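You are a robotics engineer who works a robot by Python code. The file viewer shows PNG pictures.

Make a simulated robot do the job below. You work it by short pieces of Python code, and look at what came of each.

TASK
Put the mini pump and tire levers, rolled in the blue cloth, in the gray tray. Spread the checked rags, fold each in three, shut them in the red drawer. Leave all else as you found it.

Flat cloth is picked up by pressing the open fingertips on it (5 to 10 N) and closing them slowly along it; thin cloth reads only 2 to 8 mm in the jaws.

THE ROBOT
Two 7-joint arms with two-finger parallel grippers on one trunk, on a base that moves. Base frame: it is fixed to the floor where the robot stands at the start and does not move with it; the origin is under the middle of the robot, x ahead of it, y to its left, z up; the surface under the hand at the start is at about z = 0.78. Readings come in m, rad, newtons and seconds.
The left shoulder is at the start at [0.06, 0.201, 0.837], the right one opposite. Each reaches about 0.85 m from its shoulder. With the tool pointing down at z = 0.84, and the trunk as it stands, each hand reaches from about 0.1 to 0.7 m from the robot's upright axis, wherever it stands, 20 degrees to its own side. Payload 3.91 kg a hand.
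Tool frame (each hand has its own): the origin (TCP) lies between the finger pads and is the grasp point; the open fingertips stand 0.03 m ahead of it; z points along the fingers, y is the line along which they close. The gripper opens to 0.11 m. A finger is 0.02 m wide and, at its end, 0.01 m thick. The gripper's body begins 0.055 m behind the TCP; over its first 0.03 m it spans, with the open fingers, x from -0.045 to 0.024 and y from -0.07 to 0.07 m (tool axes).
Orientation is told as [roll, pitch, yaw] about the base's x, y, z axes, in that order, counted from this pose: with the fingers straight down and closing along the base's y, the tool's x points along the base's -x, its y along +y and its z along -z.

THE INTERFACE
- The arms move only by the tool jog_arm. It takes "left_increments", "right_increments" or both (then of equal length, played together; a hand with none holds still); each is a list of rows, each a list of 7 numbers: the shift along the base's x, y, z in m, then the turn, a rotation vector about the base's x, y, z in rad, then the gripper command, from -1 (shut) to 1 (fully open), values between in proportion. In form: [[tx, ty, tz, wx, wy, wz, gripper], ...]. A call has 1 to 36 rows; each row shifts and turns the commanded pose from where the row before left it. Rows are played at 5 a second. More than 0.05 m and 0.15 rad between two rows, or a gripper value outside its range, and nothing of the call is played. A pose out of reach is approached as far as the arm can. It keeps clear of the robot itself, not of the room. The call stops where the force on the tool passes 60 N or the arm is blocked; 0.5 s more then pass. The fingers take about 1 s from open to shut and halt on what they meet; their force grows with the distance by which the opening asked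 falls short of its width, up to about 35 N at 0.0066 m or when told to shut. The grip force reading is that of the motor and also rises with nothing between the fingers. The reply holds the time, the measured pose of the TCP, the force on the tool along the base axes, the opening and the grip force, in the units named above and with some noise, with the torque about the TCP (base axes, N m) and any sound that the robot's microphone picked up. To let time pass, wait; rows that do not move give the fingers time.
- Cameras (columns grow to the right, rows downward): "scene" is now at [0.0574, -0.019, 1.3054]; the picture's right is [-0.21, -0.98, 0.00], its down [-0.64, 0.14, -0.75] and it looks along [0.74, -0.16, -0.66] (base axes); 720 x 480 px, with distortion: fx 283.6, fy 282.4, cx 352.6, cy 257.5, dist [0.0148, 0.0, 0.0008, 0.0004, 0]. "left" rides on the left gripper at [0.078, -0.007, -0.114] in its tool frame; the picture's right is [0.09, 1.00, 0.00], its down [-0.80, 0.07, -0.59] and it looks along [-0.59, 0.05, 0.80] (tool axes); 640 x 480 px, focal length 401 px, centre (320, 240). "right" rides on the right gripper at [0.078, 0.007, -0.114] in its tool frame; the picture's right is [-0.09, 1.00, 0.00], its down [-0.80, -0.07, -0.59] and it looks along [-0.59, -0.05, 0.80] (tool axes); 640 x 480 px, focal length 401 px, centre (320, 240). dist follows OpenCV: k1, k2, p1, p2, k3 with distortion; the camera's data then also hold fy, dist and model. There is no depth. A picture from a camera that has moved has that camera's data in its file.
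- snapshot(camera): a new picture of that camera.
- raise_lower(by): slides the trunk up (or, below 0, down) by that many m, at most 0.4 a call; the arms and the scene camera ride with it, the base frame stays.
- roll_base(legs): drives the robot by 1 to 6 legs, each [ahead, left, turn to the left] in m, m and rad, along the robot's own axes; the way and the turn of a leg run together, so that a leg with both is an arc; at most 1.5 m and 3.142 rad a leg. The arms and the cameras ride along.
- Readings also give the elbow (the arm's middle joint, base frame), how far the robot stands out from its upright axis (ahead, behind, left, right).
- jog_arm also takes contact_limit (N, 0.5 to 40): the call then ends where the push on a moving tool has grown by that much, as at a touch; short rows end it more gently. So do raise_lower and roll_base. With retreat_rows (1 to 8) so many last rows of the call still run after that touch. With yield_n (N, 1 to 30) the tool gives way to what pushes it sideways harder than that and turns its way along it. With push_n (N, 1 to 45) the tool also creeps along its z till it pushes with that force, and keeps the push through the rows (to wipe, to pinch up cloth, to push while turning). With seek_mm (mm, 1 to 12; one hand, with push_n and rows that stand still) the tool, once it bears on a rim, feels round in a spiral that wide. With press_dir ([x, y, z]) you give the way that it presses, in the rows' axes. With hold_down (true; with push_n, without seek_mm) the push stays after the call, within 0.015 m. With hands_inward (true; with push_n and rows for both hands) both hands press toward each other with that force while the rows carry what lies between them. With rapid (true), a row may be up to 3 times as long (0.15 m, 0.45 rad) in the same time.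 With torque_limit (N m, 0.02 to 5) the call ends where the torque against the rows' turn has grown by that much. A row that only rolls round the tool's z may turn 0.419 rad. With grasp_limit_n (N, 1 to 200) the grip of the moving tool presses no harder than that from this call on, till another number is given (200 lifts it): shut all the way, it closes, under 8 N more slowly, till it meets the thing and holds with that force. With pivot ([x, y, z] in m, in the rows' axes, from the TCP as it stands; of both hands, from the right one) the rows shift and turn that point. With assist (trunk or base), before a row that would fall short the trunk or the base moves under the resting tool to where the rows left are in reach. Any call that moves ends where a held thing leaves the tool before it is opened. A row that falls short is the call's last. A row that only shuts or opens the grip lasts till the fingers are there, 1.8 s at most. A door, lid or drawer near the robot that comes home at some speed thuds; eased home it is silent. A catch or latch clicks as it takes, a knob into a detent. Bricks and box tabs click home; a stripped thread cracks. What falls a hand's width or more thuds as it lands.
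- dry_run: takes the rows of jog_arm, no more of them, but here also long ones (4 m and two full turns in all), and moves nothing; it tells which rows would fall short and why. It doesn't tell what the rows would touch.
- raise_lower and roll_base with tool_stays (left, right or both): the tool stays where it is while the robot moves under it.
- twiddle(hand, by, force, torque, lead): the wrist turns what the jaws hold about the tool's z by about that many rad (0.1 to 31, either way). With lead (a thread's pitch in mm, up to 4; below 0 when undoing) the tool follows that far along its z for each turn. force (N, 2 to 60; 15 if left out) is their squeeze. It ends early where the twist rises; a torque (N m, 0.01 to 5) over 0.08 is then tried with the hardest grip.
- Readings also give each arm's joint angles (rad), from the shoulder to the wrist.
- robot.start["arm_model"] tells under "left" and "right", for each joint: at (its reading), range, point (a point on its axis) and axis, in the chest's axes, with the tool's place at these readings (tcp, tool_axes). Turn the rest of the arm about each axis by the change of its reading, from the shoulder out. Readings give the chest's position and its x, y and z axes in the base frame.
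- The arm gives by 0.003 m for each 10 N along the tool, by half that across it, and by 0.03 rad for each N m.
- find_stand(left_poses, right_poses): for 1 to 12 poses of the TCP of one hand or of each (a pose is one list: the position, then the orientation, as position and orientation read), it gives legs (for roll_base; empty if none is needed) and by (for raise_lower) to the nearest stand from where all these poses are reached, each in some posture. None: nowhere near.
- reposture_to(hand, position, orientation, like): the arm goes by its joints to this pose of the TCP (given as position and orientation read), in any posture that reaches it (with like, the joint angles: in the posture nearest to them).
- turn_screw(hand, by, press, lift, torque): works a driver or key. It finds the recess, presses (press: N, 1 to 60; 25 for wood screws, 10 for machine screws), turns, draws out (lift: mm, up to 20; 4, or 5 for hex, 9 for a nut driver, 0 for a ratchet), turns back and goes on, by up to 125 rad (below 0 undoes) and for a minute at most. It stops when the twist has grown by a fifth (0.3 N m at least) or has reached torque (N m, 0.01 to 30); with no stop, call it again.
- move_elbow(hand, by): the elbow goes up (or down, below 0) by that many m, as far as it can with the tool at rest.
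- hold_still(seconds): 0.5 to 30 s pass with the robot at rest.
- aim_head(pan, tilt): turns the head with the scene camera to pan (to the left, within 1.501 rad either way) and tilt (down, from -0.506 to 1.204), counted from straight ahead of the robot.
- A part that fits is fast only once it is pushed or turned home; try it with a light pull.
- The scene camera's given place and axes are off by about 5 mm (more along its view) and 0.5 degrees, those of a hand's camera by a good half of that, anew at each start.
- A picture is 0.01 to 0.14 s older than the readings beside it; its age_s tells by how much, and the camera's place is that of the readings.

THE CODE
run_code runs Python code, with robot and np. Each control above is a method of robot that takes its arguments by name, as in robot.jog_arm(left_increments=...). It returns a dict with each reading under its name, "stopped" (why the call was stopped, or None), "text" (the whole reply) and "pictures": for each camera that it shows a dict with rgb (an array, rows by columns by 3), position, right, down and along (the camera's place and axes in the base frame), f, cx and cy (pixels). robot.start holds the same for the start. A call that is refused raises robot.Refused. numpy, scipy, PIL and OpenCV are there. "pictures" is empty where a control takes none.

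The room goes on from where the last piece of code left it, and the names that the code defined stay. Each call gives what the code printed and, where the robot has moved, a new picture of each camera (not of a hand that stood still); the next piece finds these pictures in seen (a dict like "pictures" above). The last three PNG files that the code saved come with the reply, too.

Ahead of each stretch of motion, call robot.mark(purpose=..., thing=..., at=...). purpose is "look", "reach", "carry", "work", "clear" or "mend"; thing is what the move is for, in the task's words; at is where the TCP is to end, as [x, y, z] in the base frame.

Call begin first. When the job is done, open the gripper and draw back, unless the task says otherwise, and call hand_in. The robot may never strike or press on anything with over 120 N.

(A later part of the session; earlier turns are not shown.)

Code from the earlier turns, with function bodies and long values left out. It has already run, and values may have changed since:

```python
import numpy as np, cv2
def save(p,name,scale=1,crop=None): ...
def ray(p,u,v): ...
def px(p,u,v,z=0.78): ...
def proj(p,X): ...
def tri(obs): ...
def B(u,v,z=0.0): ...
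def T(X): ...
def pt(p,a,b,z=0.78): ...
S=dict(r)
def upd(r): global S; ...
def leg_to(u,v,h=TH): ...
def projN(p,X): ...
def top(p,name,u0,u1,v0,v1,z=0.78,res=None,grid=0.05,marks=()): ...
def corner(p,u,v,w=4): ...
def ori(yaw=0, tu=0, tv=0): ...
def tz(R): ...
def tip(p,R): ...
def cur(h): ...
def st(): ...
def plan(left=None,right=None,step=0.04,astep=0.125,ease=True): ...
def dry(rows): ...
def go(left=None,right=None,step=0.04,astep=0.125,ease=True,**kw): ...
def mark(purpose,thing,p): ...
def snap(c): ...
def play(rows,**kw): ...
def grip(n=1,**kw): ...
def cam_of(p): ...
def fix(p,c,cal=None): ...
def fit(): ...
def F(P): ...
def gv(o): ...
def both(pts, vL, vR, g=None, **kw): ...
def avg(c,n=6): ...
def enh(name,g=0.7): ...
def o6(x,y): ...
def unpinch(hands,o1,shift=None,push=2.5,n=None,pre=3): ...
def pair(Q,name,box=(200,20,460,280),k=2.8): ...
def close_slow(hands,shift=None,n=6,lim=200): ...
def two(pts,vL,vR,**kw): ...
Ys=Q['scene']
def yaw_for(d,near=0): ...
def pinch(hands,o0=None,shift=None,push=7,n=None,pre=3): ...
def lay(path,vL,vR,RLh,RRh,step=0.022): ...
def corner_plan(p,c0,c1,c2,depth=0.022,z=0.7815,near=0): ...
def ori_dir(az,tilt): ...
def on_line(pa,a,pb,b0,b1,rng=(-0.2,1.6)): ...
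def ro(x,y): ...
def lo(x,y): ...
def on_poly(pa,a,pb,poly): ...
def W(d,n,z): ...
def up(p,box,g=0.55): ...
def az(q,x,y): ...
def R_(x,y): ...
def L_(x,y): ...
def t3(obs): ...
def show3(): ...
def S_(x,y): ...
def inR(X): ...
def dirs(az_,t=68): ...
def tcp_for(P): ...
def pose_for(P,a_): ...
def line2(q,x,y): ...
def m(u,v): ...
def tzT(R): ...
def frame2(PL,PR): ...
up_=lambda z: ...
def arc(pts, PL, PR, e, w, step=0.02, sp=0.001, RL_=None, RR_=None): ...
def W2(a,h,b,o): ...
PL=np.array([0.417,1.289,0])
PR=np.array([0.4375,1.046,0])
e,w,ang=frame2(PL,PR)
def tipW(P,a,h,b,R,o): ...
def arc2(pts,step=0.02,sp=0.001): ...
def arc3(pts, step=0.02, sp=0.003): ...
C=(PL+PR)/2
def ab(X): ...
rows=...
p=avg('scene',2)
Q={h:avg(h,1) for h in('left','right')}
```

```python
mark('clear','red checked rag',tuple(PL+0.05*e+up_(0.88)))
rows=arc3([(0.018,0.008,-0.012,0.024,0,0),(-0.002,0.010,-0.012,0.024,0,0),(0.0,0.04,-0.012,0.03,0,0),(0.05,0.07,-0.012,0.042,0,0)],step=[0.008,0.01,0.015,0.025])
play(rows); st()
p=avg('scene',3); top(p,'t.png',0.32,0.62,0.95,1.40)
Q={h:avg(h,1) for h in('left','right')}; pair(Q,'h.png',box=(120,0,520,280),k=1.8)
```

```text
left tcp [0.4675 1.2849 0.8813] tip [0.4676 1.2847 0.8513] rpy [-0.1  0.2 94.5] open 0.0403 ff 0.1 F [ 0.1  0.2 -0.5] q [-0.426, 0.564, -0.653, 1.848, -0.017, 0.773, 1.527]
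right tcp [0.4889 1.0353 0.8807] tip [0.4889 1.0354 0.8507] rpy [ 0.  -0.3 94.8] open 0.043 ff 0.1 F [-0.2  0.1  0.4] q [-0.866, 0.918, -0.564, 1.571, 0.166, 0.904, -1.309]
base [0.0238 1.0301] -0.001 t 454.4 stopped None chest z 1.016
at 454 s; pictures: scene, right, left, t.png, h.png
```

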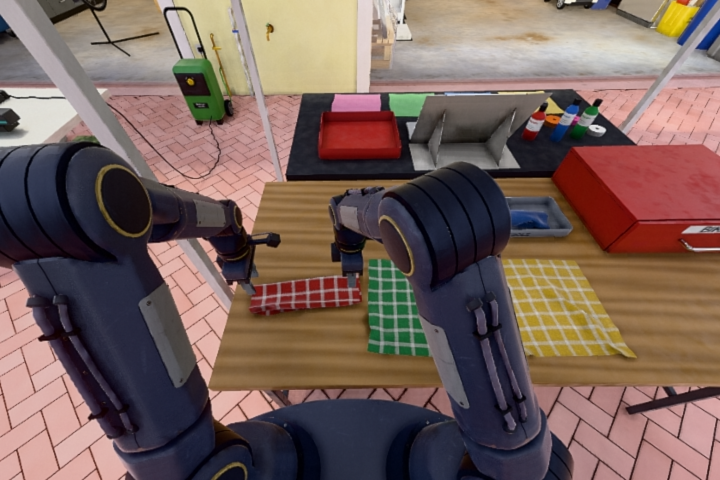

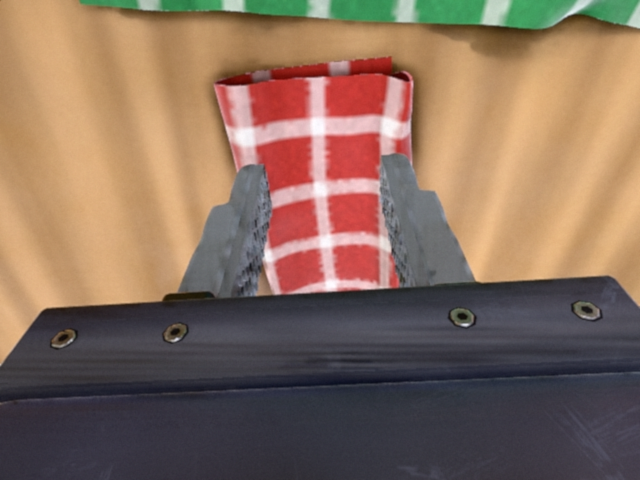

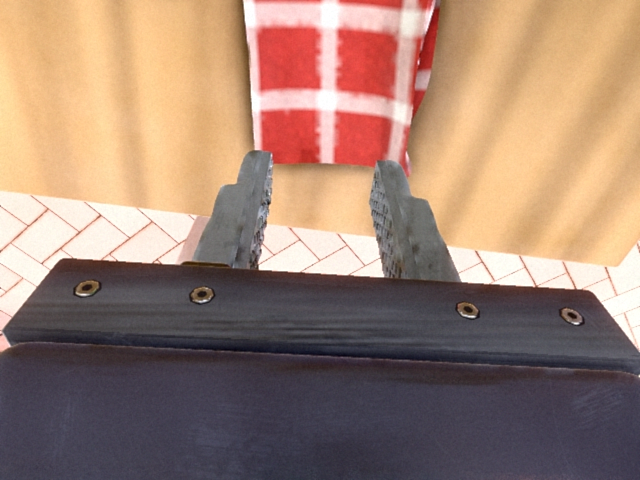

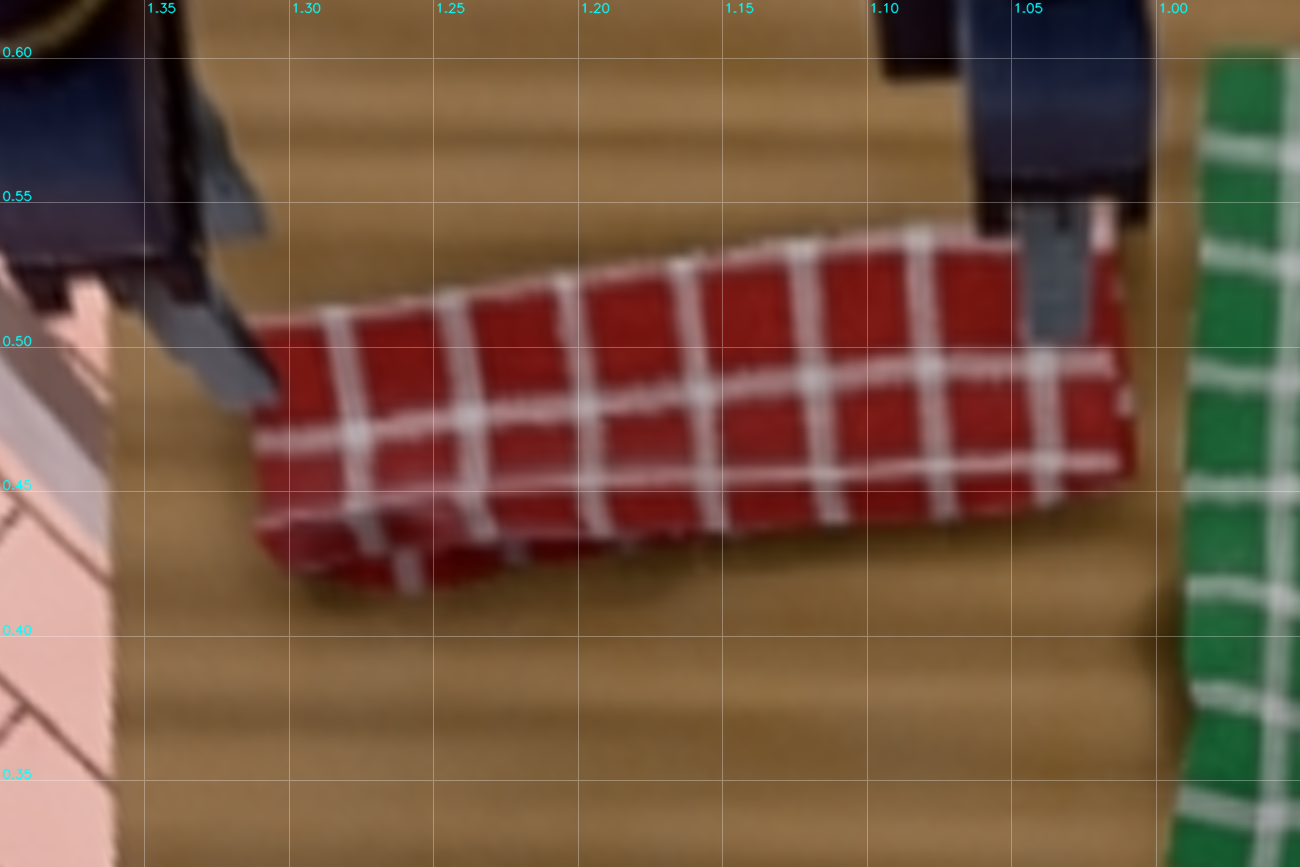

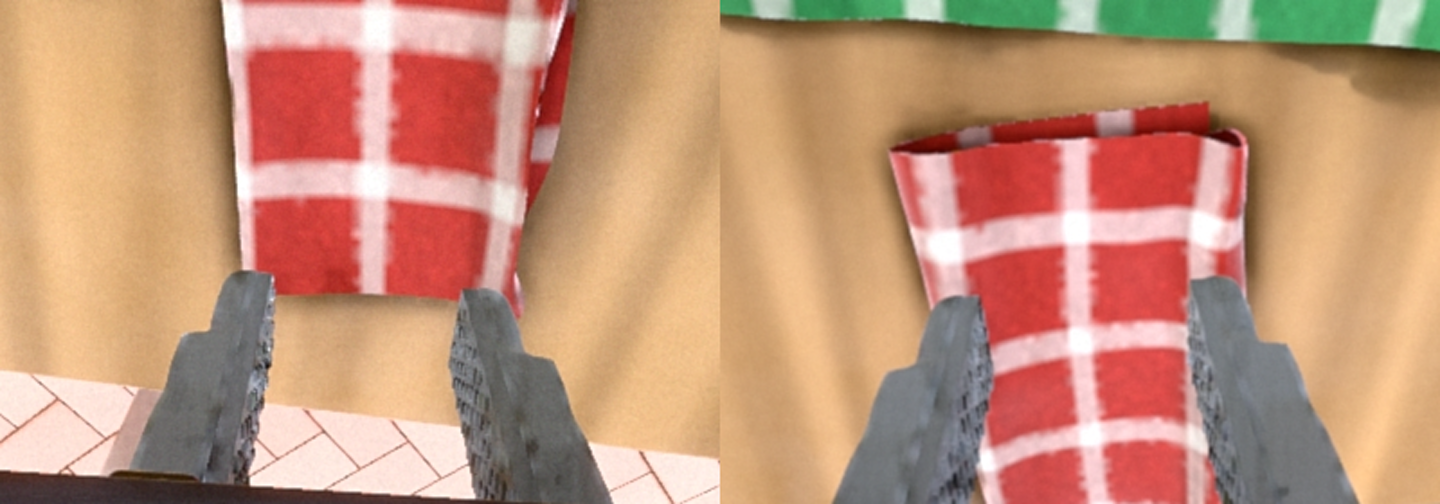

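```python
PL=np.array([0.410,0.968,0]);PR=np.array([0.398,0.723,0]); e,w,ang=frame2(PL,PR); print(ang)
mark('reach','green checked rag',tuple(PL+up_(0.812)))
upd(robot.roll_base(legs=[leg_to(0.025,0.82)]))
RfL=ori(90+ang);RfR=ori(90+ang)
rows=plan([(PL+up_(0.85),RfL,0.042)],[(PR+up_(0.85),RfR,0.042)],step=0.035); print(dry(rows)['text'][:200])
play(rows); st()
p=avg('scene',3); top(p,'t.png',0.26,0.66,0.62,1.08)
Q={h:avg(h,1) for h in('left','right')}; pair(Q,'h.png',box=(60,0,580,280),k=1.4)
```

```text
-2.804082995122265
every row is in reach
left tcp [0.4105 0.9691 0.8502] tip [0.4105 0.9691 0.8202] rpy [ 0.   0.  87.5] open 0.0403 ff 0.1 F [ 0.1 -0.1  0.1] q [-0.672, 0.627, -0.602, 2.07, -0.014, 0.588, 1.695]
right tcp [0.3975 0.7239 0.8507] tip [0.3975 0.7239 0.8207] rpy [ 0.  -0.1 87.4] open 0.043 ff 0.0 F [-0.2  0.1  0.6] q [-0.883, 0.717, -0.665, 2.065, 0.159, 0.597, -1.342]
base [0.0261 0.8184] -0.003 t 458.6 stopped None chest z 1.0158
at 459 s; pictures: scene, right, left, t.png, h.png
```

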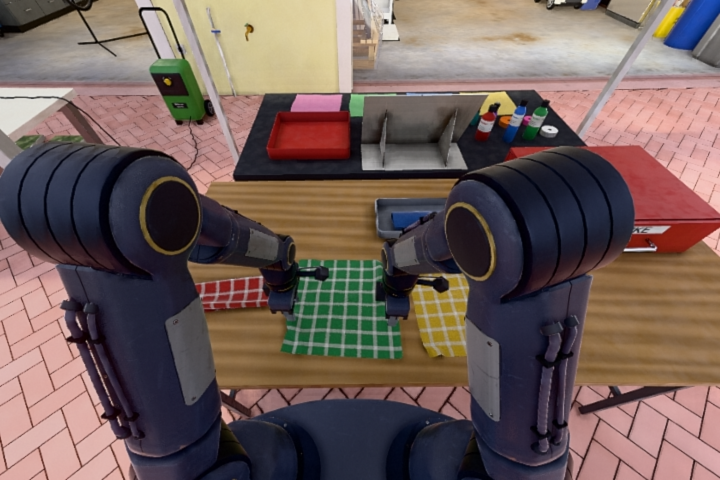

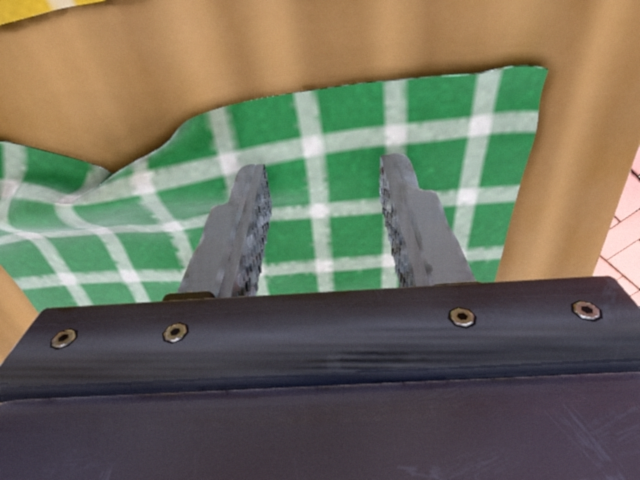

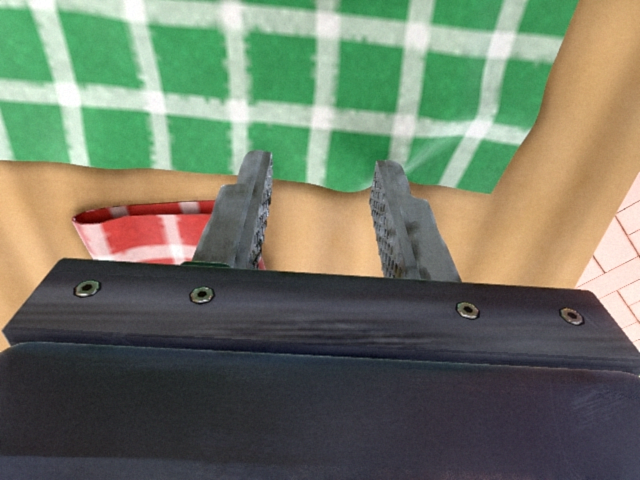

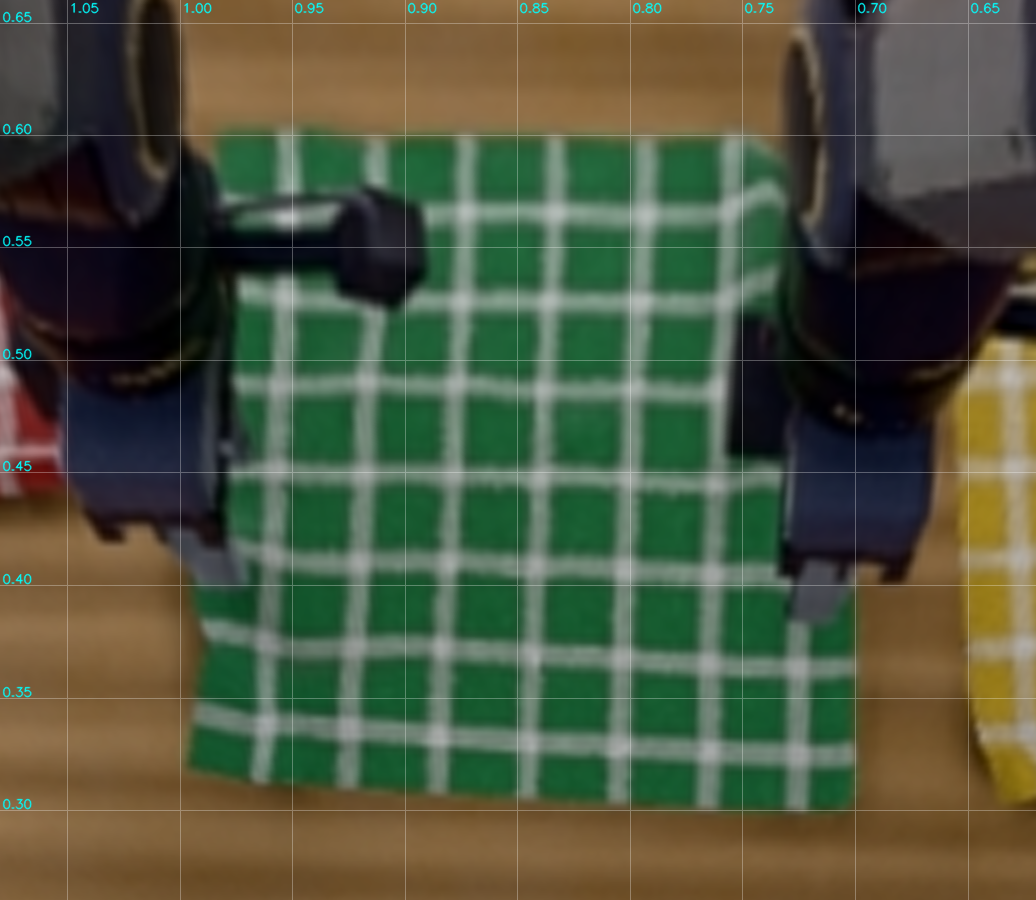

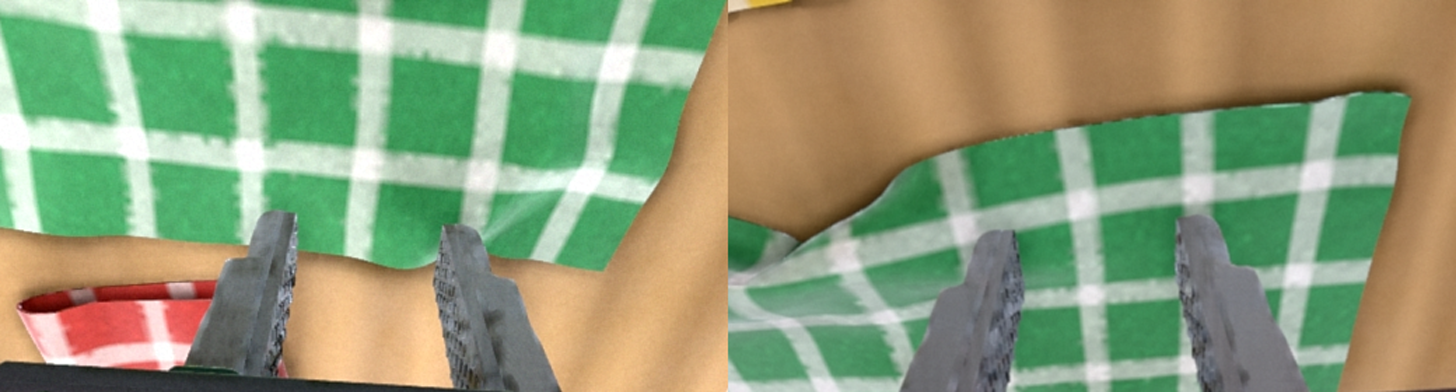

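```python
mark('work','green checked rag',tuple(PL+up_(1.01)))
go(left=[(PL+up_(0.8138),RfL,0.042)],right=[(PR+up_(0.8138),RfR,0.042)],step=0.015)
pinch(['left','right'],push=10,n=10,pre=4); st()
Q0={h:avg(h,1) for h in('left','right')}; pair(Q0,'h0.png',box=(120,0,520,280),k=1.8)
if S['left_opening']>0.001 and S['right_opening']>0.001:
    play(arc3([(0.003,0.025,0,0,0,0),(0.015,0.11,0,0,0,2),(0.0,0.20,0,0,0,3)],step=[0.012,0.025,0.025],sp=0.001)); upd(robot.hold_still(seconds=0.5)); st()
p=avg('scene',1); save(p,'s.png',5,crop=(235,200,455,370))
Q={h:avg(h,1) for h in('left','right')}; pair(Q,'h.png',box=(170,0,470,230),k=2.4)
```

```text
left tcp [0.4099 0.968  0.8115] tip [0.41   0.9681 0.7815] rpy [-0.3 -0.1 87. ] open 0.0024 ff 34.9 F [ 1.9 -0.1  7.8] q [-0.597, 0.73, -0.552, 2.082, 0.021, 0.459, 1.656]
right tcp [0.3989 0.7232 0.8116] tip [0.3991 0.7231 0.7816] rpy [-0.3  0.2 86.8] open 0.0024 ff 15.5 F [ 0.5 -1.1 10.8] q [-0.796, 0.815, -0.593, 2.07, 0.185, 0.473, -1.351]
base [0.0261 0.8184] -0.003 t 470.7 stopped None chest z 1.0159
left tcp [0.4099 0.9675 1.0075] tip [0.4097 0.969  0.9775] rpy [ 0.5 -2.7 87. ] open 0.0024 ff 34.7 F [ 0.5  0.  -0.2] q [-0.976, 0.321, -0.738, 1.871, -0.187, 1.145, 1.862]
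right tcp [0.3972 0.7228 1.0075] tip [0.397  0.7213 0.9775] rpy [ 0.3  2.8 87.3] open 0.0024 ff 15.3 F [-0.6  0.2  0.3] q [-1.176, 0.424, -0.841, 1.861, -0.065, 1.141, -1.136]
base [0.0261 0.8184] -0.003 t 474.6 stopped None chest z 1.0161
at 475 s; pictures: scene, right, left, h0.png, s.png, h.png
```

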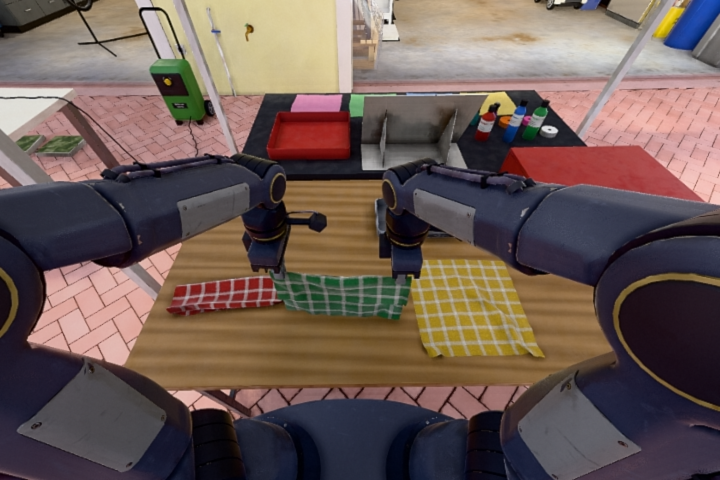

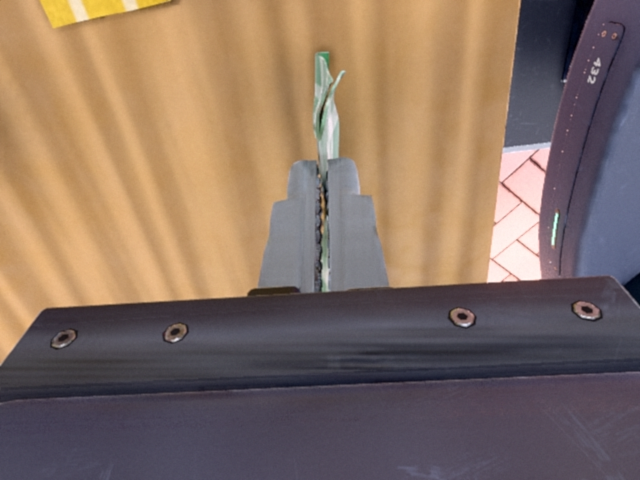

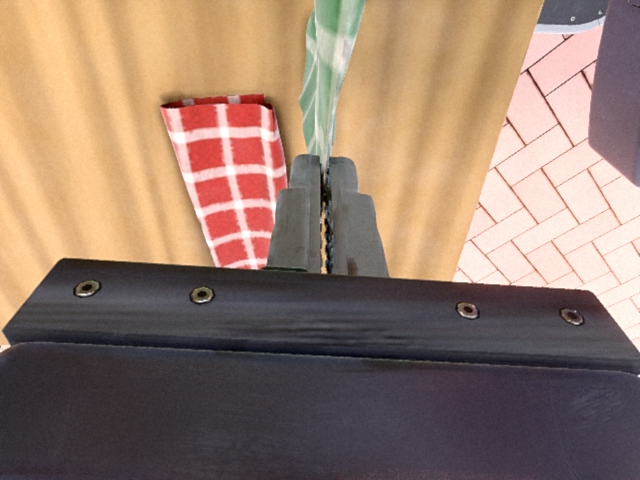

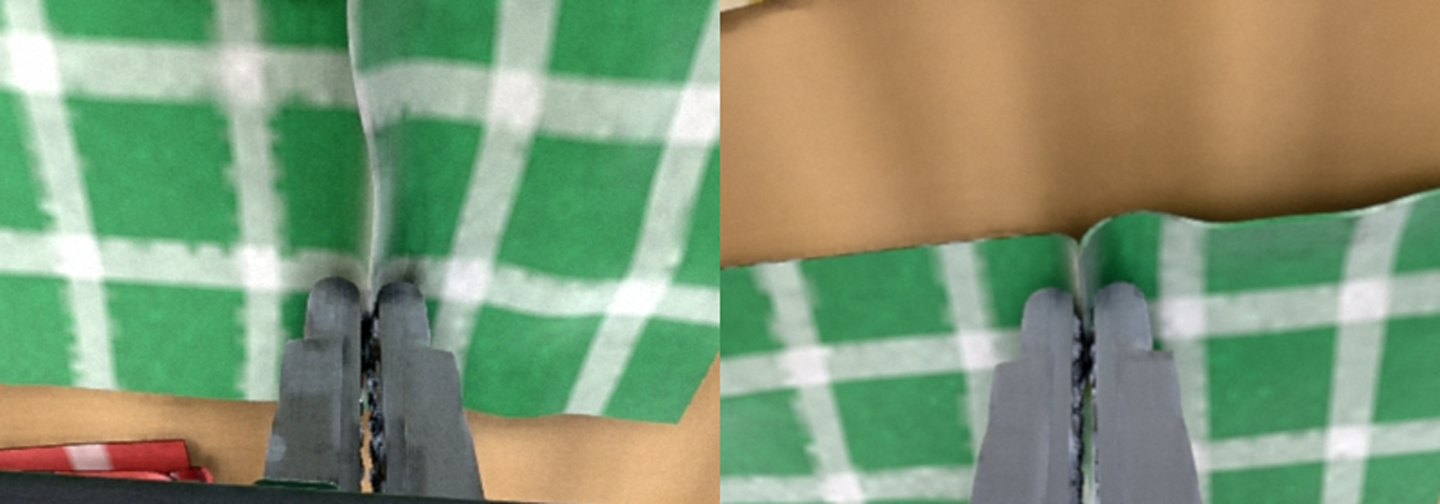

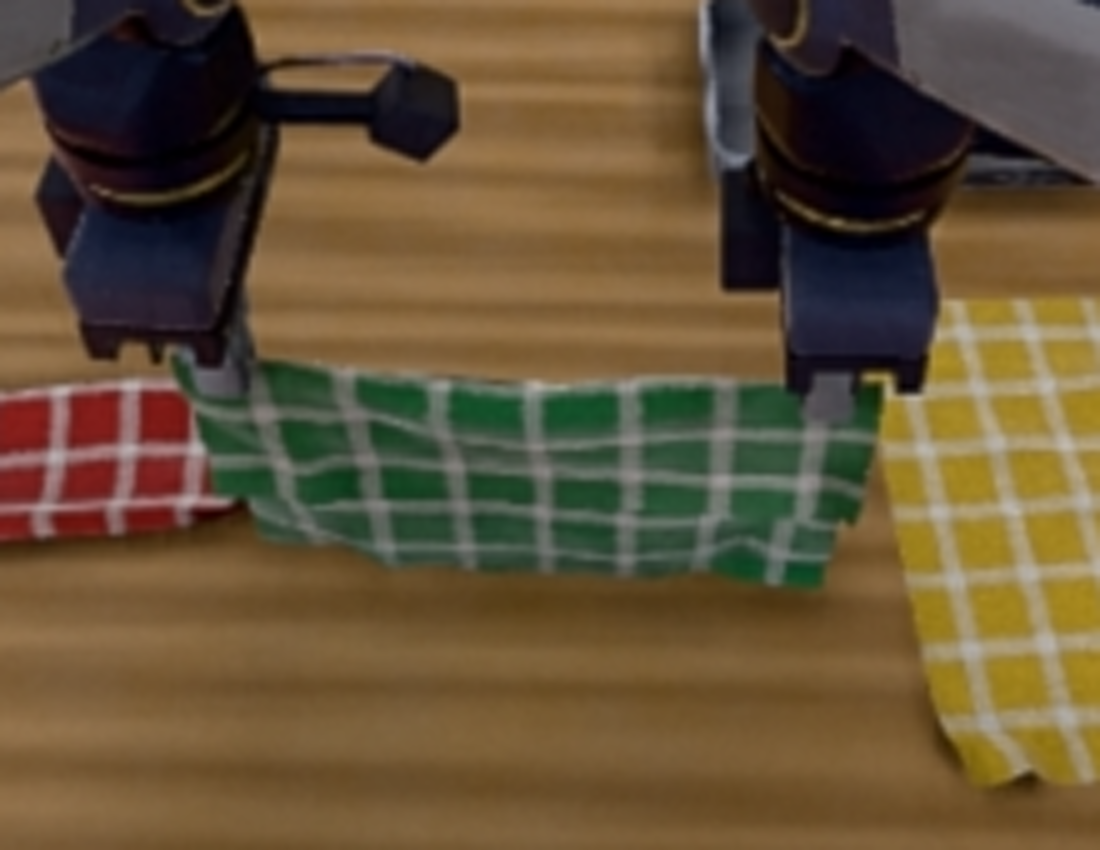

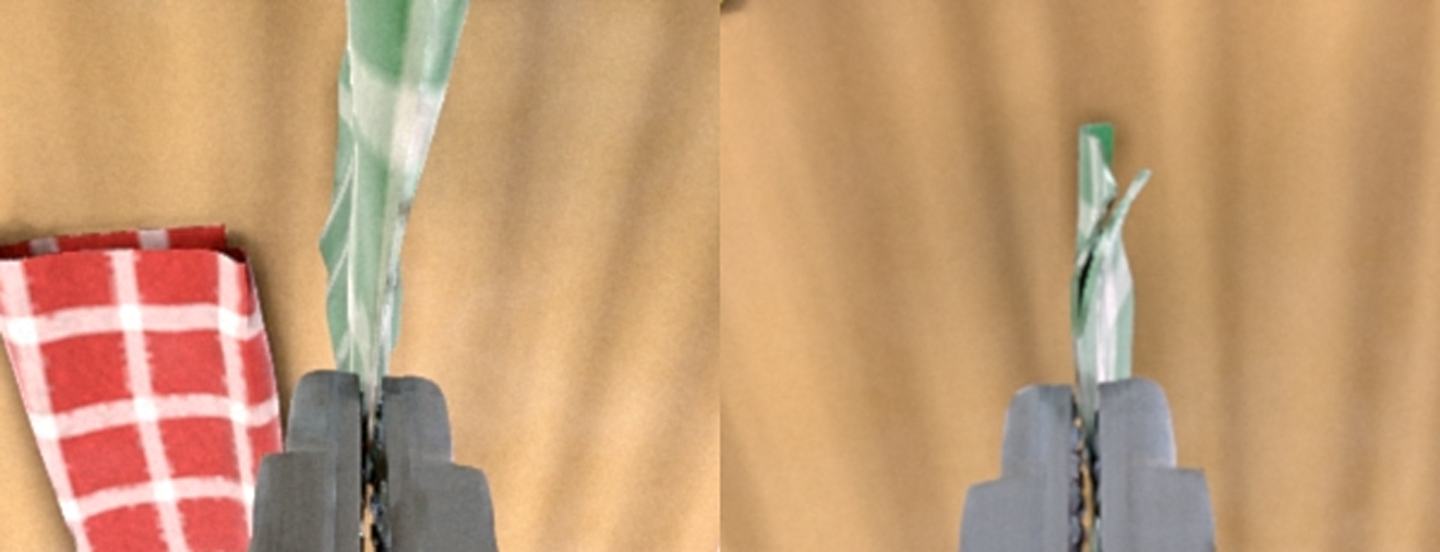

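```python
mark('work','green checked rag',tuple(PL+0.10*e+up_(0.903)))
rows=arc3([(0.006,0.180,-0.003,0,0,3),(0.04,0.153,-0.004,0,0,3),(0.085,0.112,-0.004,0,0,3),(0.103,0.094,-0.004,0,0,3)],step=0.015,sp=0.001); print(dry(rows)['text'][:200])
play(rows); st()
p=avg('scene',2); top(p,'t.png',0.32,0.64,0.62,1.08)
Q={h:avg(h,1) for h in('left','right')}; pair(Q,'h.png',box=(200,0,560,280),k=2)
```

```text
every row is in reach
left tcp [0.5125 0.9585 0.9049] tip [0.5125 0.9602 0.8749] rpy [ 0.1 -3.2 87.1] open 0.0024 ff 35.2 F [ 0.4  0.  -0.2] q [-0.653, 0.735, -0.616, 1.642, -0.005, 0.927, 1.681]
right tcp [0.5008 0.7152 0.9043] tip [0.5009 0.7136 0.8743] rpy [-0.2  3.1 87.2] open 0.0024 ff 15.3 F [-0.4  0.1  0.4] q [-0.787, 0.789, -0.693, 1.655, 0.098, 0.927, -1.354]
base [0.0261 0.8184] -0.003 t 478.2 stopped None chest z 1.0163
at 478 s; pictures: scene, right, left, t.png, h.png
```

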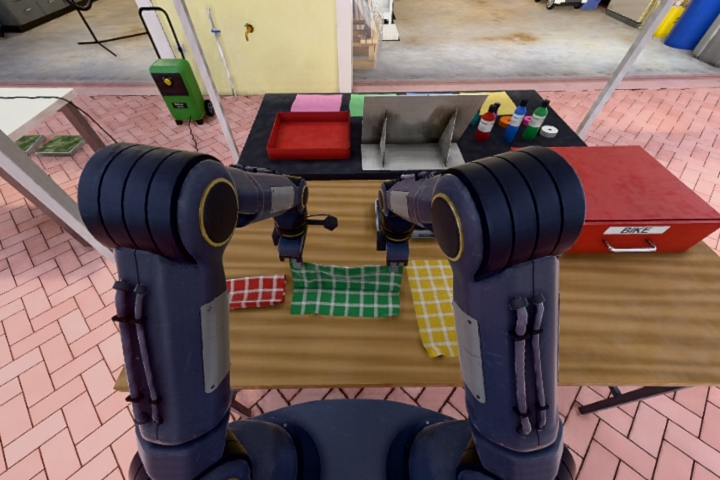

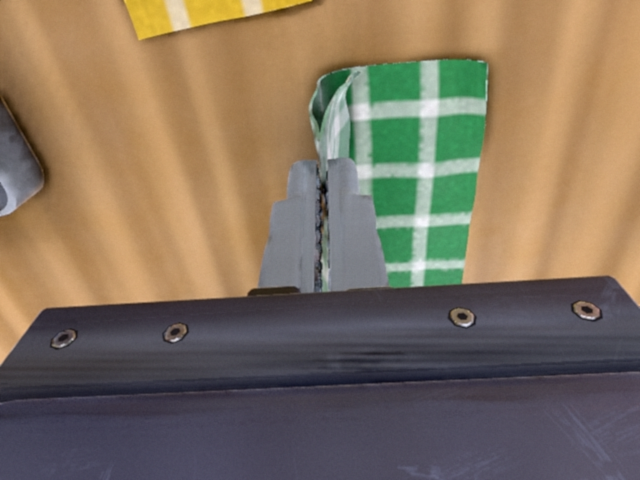

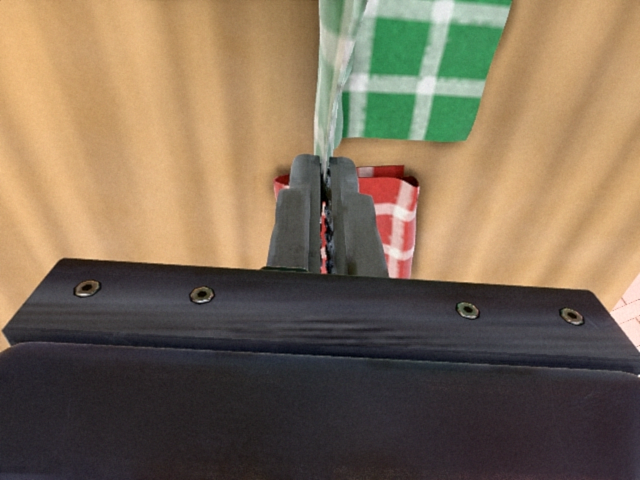

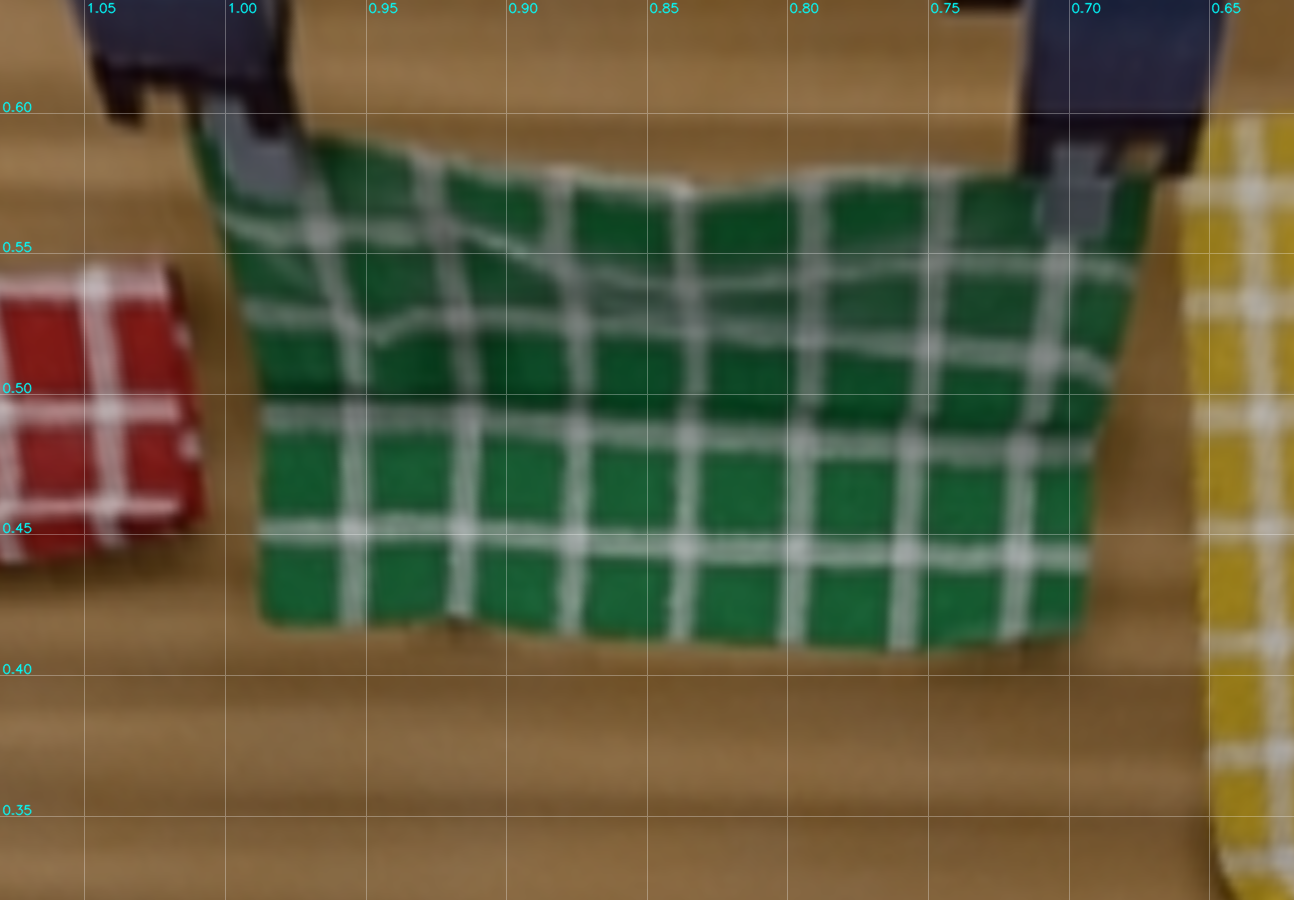

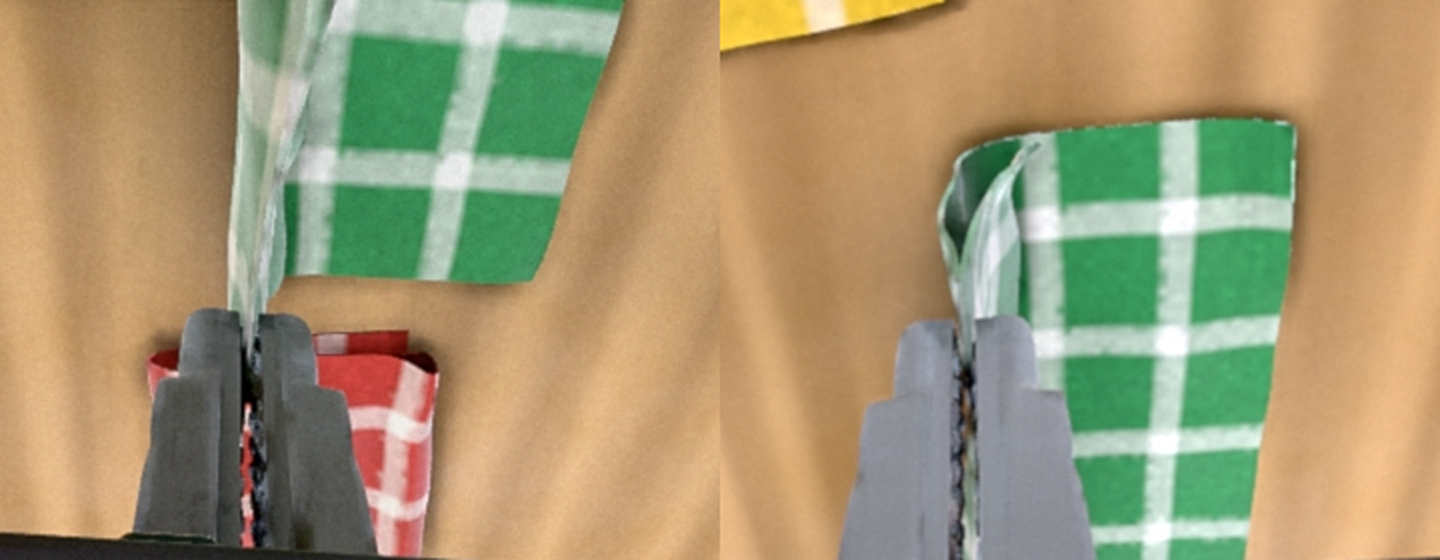

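```python
mark('work','green checked rag',tuple(PL+0.027*e+up_(0.82)))
rows=arc3([(0.116,0.084,-0.004,0,0,3),(0.082,0.069,-0.004,0,0,3),(0.048,0.039,-0.004,0,0,1.5),(0.027,0.010,-0.004,0,0,0)],step=0.013,sp=0.001)
play(rows); st()
Q={h:avg(h,1) for h in('left','right')}; pair(Q,'h.png',box=(30,0,430,280),k=1.8)
p=avg('scene',2); top(p,'t.png',0.32,0.64,0.62,1.08)
```

```text
left tcp [0.4372 0.9638 0.8208] tip [0.4371 0.9638 0.7908] rpy [ 0.1  0.1 87.4] open 0.0024 ff 35.3 F [-0.1  0.3  0.8] q [-0.595, 0.749, -0.56, 1.981, 0.049, 0.552, 1.639]
right tcp [0.4246 0.7167 0.8215] tip [0.4246 0.7167 0.7915] rpy [-0.1  0.1 87.2] open 0.0024 ff 15.5 F [-0.5  0.4  1.1] q [-0.759, 0.808, -0.606, 1.988, 0.168, 0.552, -1.382]
base [0.0261 0.8184] -0.003 t 481.2 stopped None chest z 1.0155
at 481 s; pictures: scene, right, left, h.png, t.png
```

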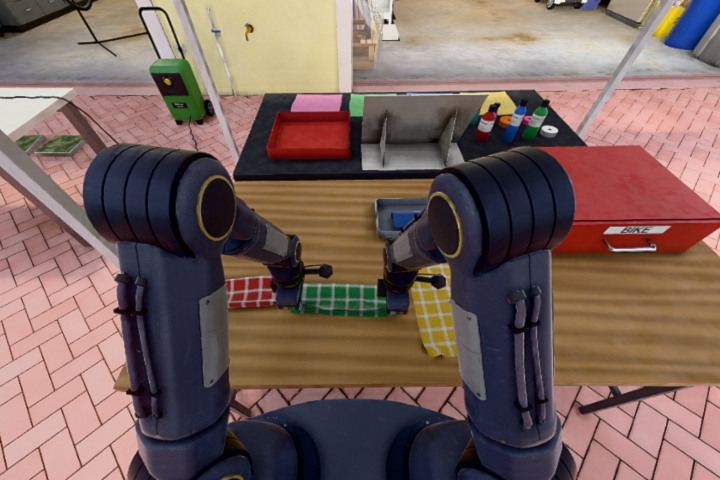

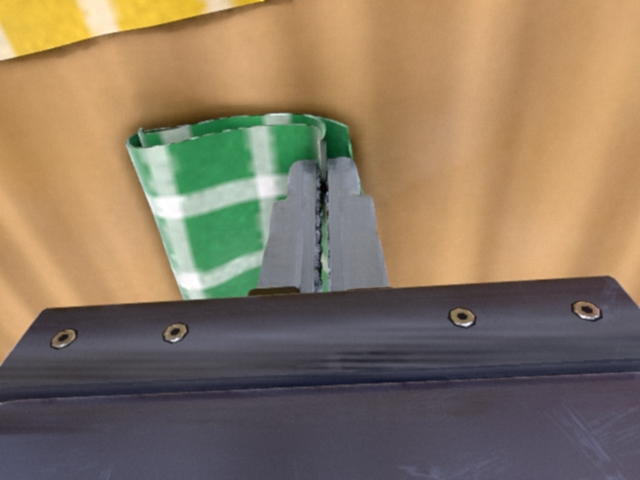

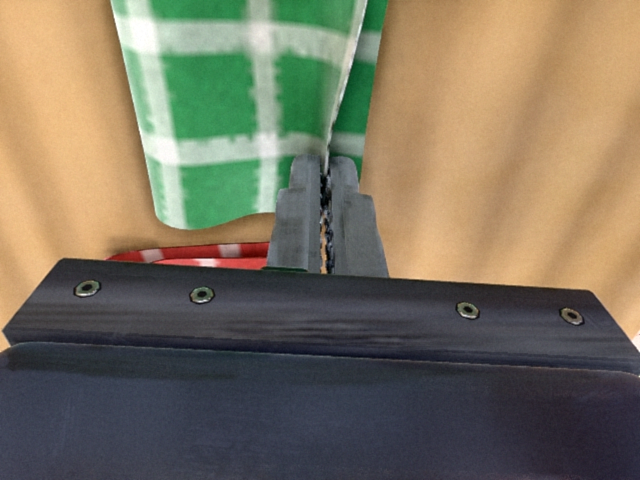

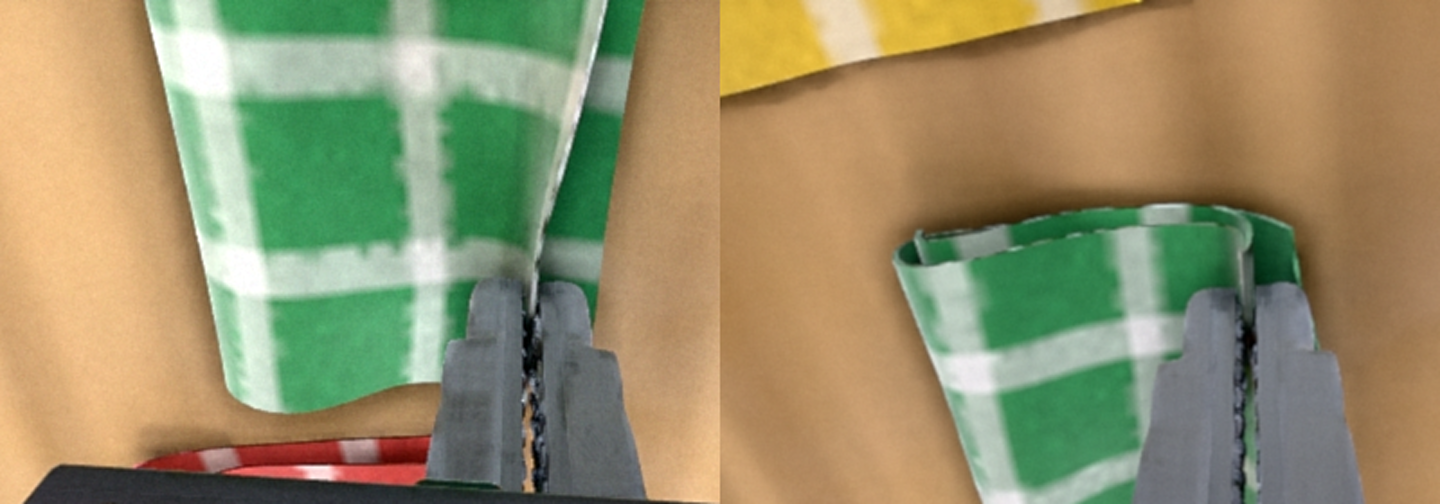

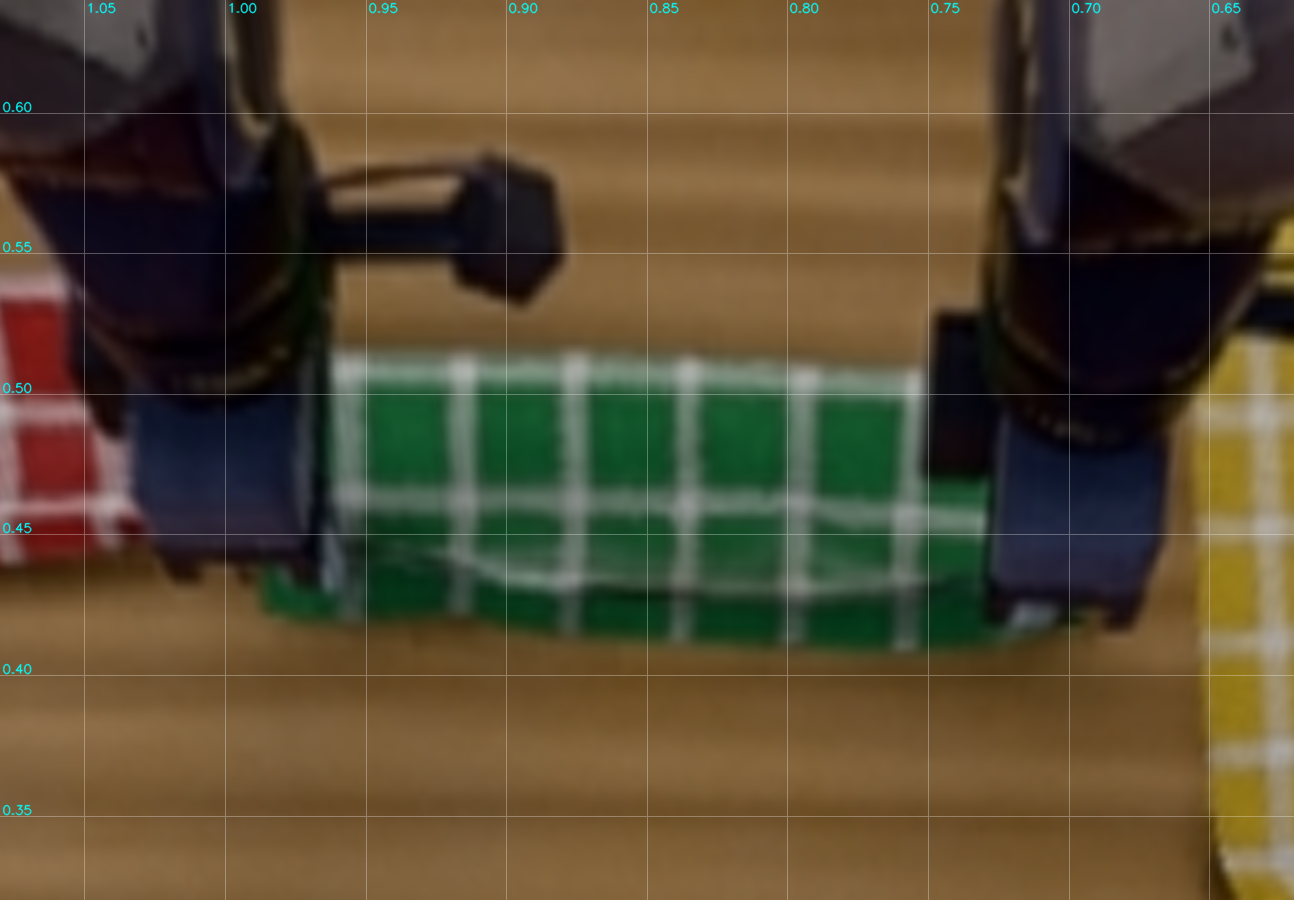

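```python
mark('clear','green checked rag',tuple(PL+0.02*e+up_(0.88)))
rows=arc3([(0.019,0.008,-0.004,0.024,0,0),(0.0,0.010,-0.004,0.024,0,0),(0.0,0.04,-0.004,0.03,0,0),(0.01,0.07,-0.004,0.042,0,0)],step=[0.008,0.01,0.015,0.025])
play(rows); st()
p=avg('scene',3); top(p,'t.png',0.26,0.64,0.30,1.08)
Q={h:avg(h,1) for h in('left','right')}; pair(Q,'h.png',box=(120,0,520,280),k=1.8)
top(Ys if False else p,'t.png',0.26,0.64,0.30,1.08)
```

```text
left tcp [0.4201 0.9658 0.881 ] tip [0.4201 0.9659 0.851 ] rpy [ 0.1 -0.2 87.1] open 0.0423 ff 0.0 F [ 0.1 -0.2  0. ] q [-0.742, 0.579, -0.654, 2.016, -0.014, 0.707, 1.695]
right tcp [0.4078 0.7148 0.8812] tip [0.4078 0.7148 0.8512] rpy [ 0.   0.  87.2] open 0.0416 ff 0.1 F [-0.6  0.3  0.2] q [-0.916, 0.651, -0.721, 2.021, 0.115, 0.705, -1.333]
base [0.0261 0.8184] -0.003 t 483.3 stopped None chest z 1.0157
at 483 s; pictures: scene, right, left, h.png, t.png
```

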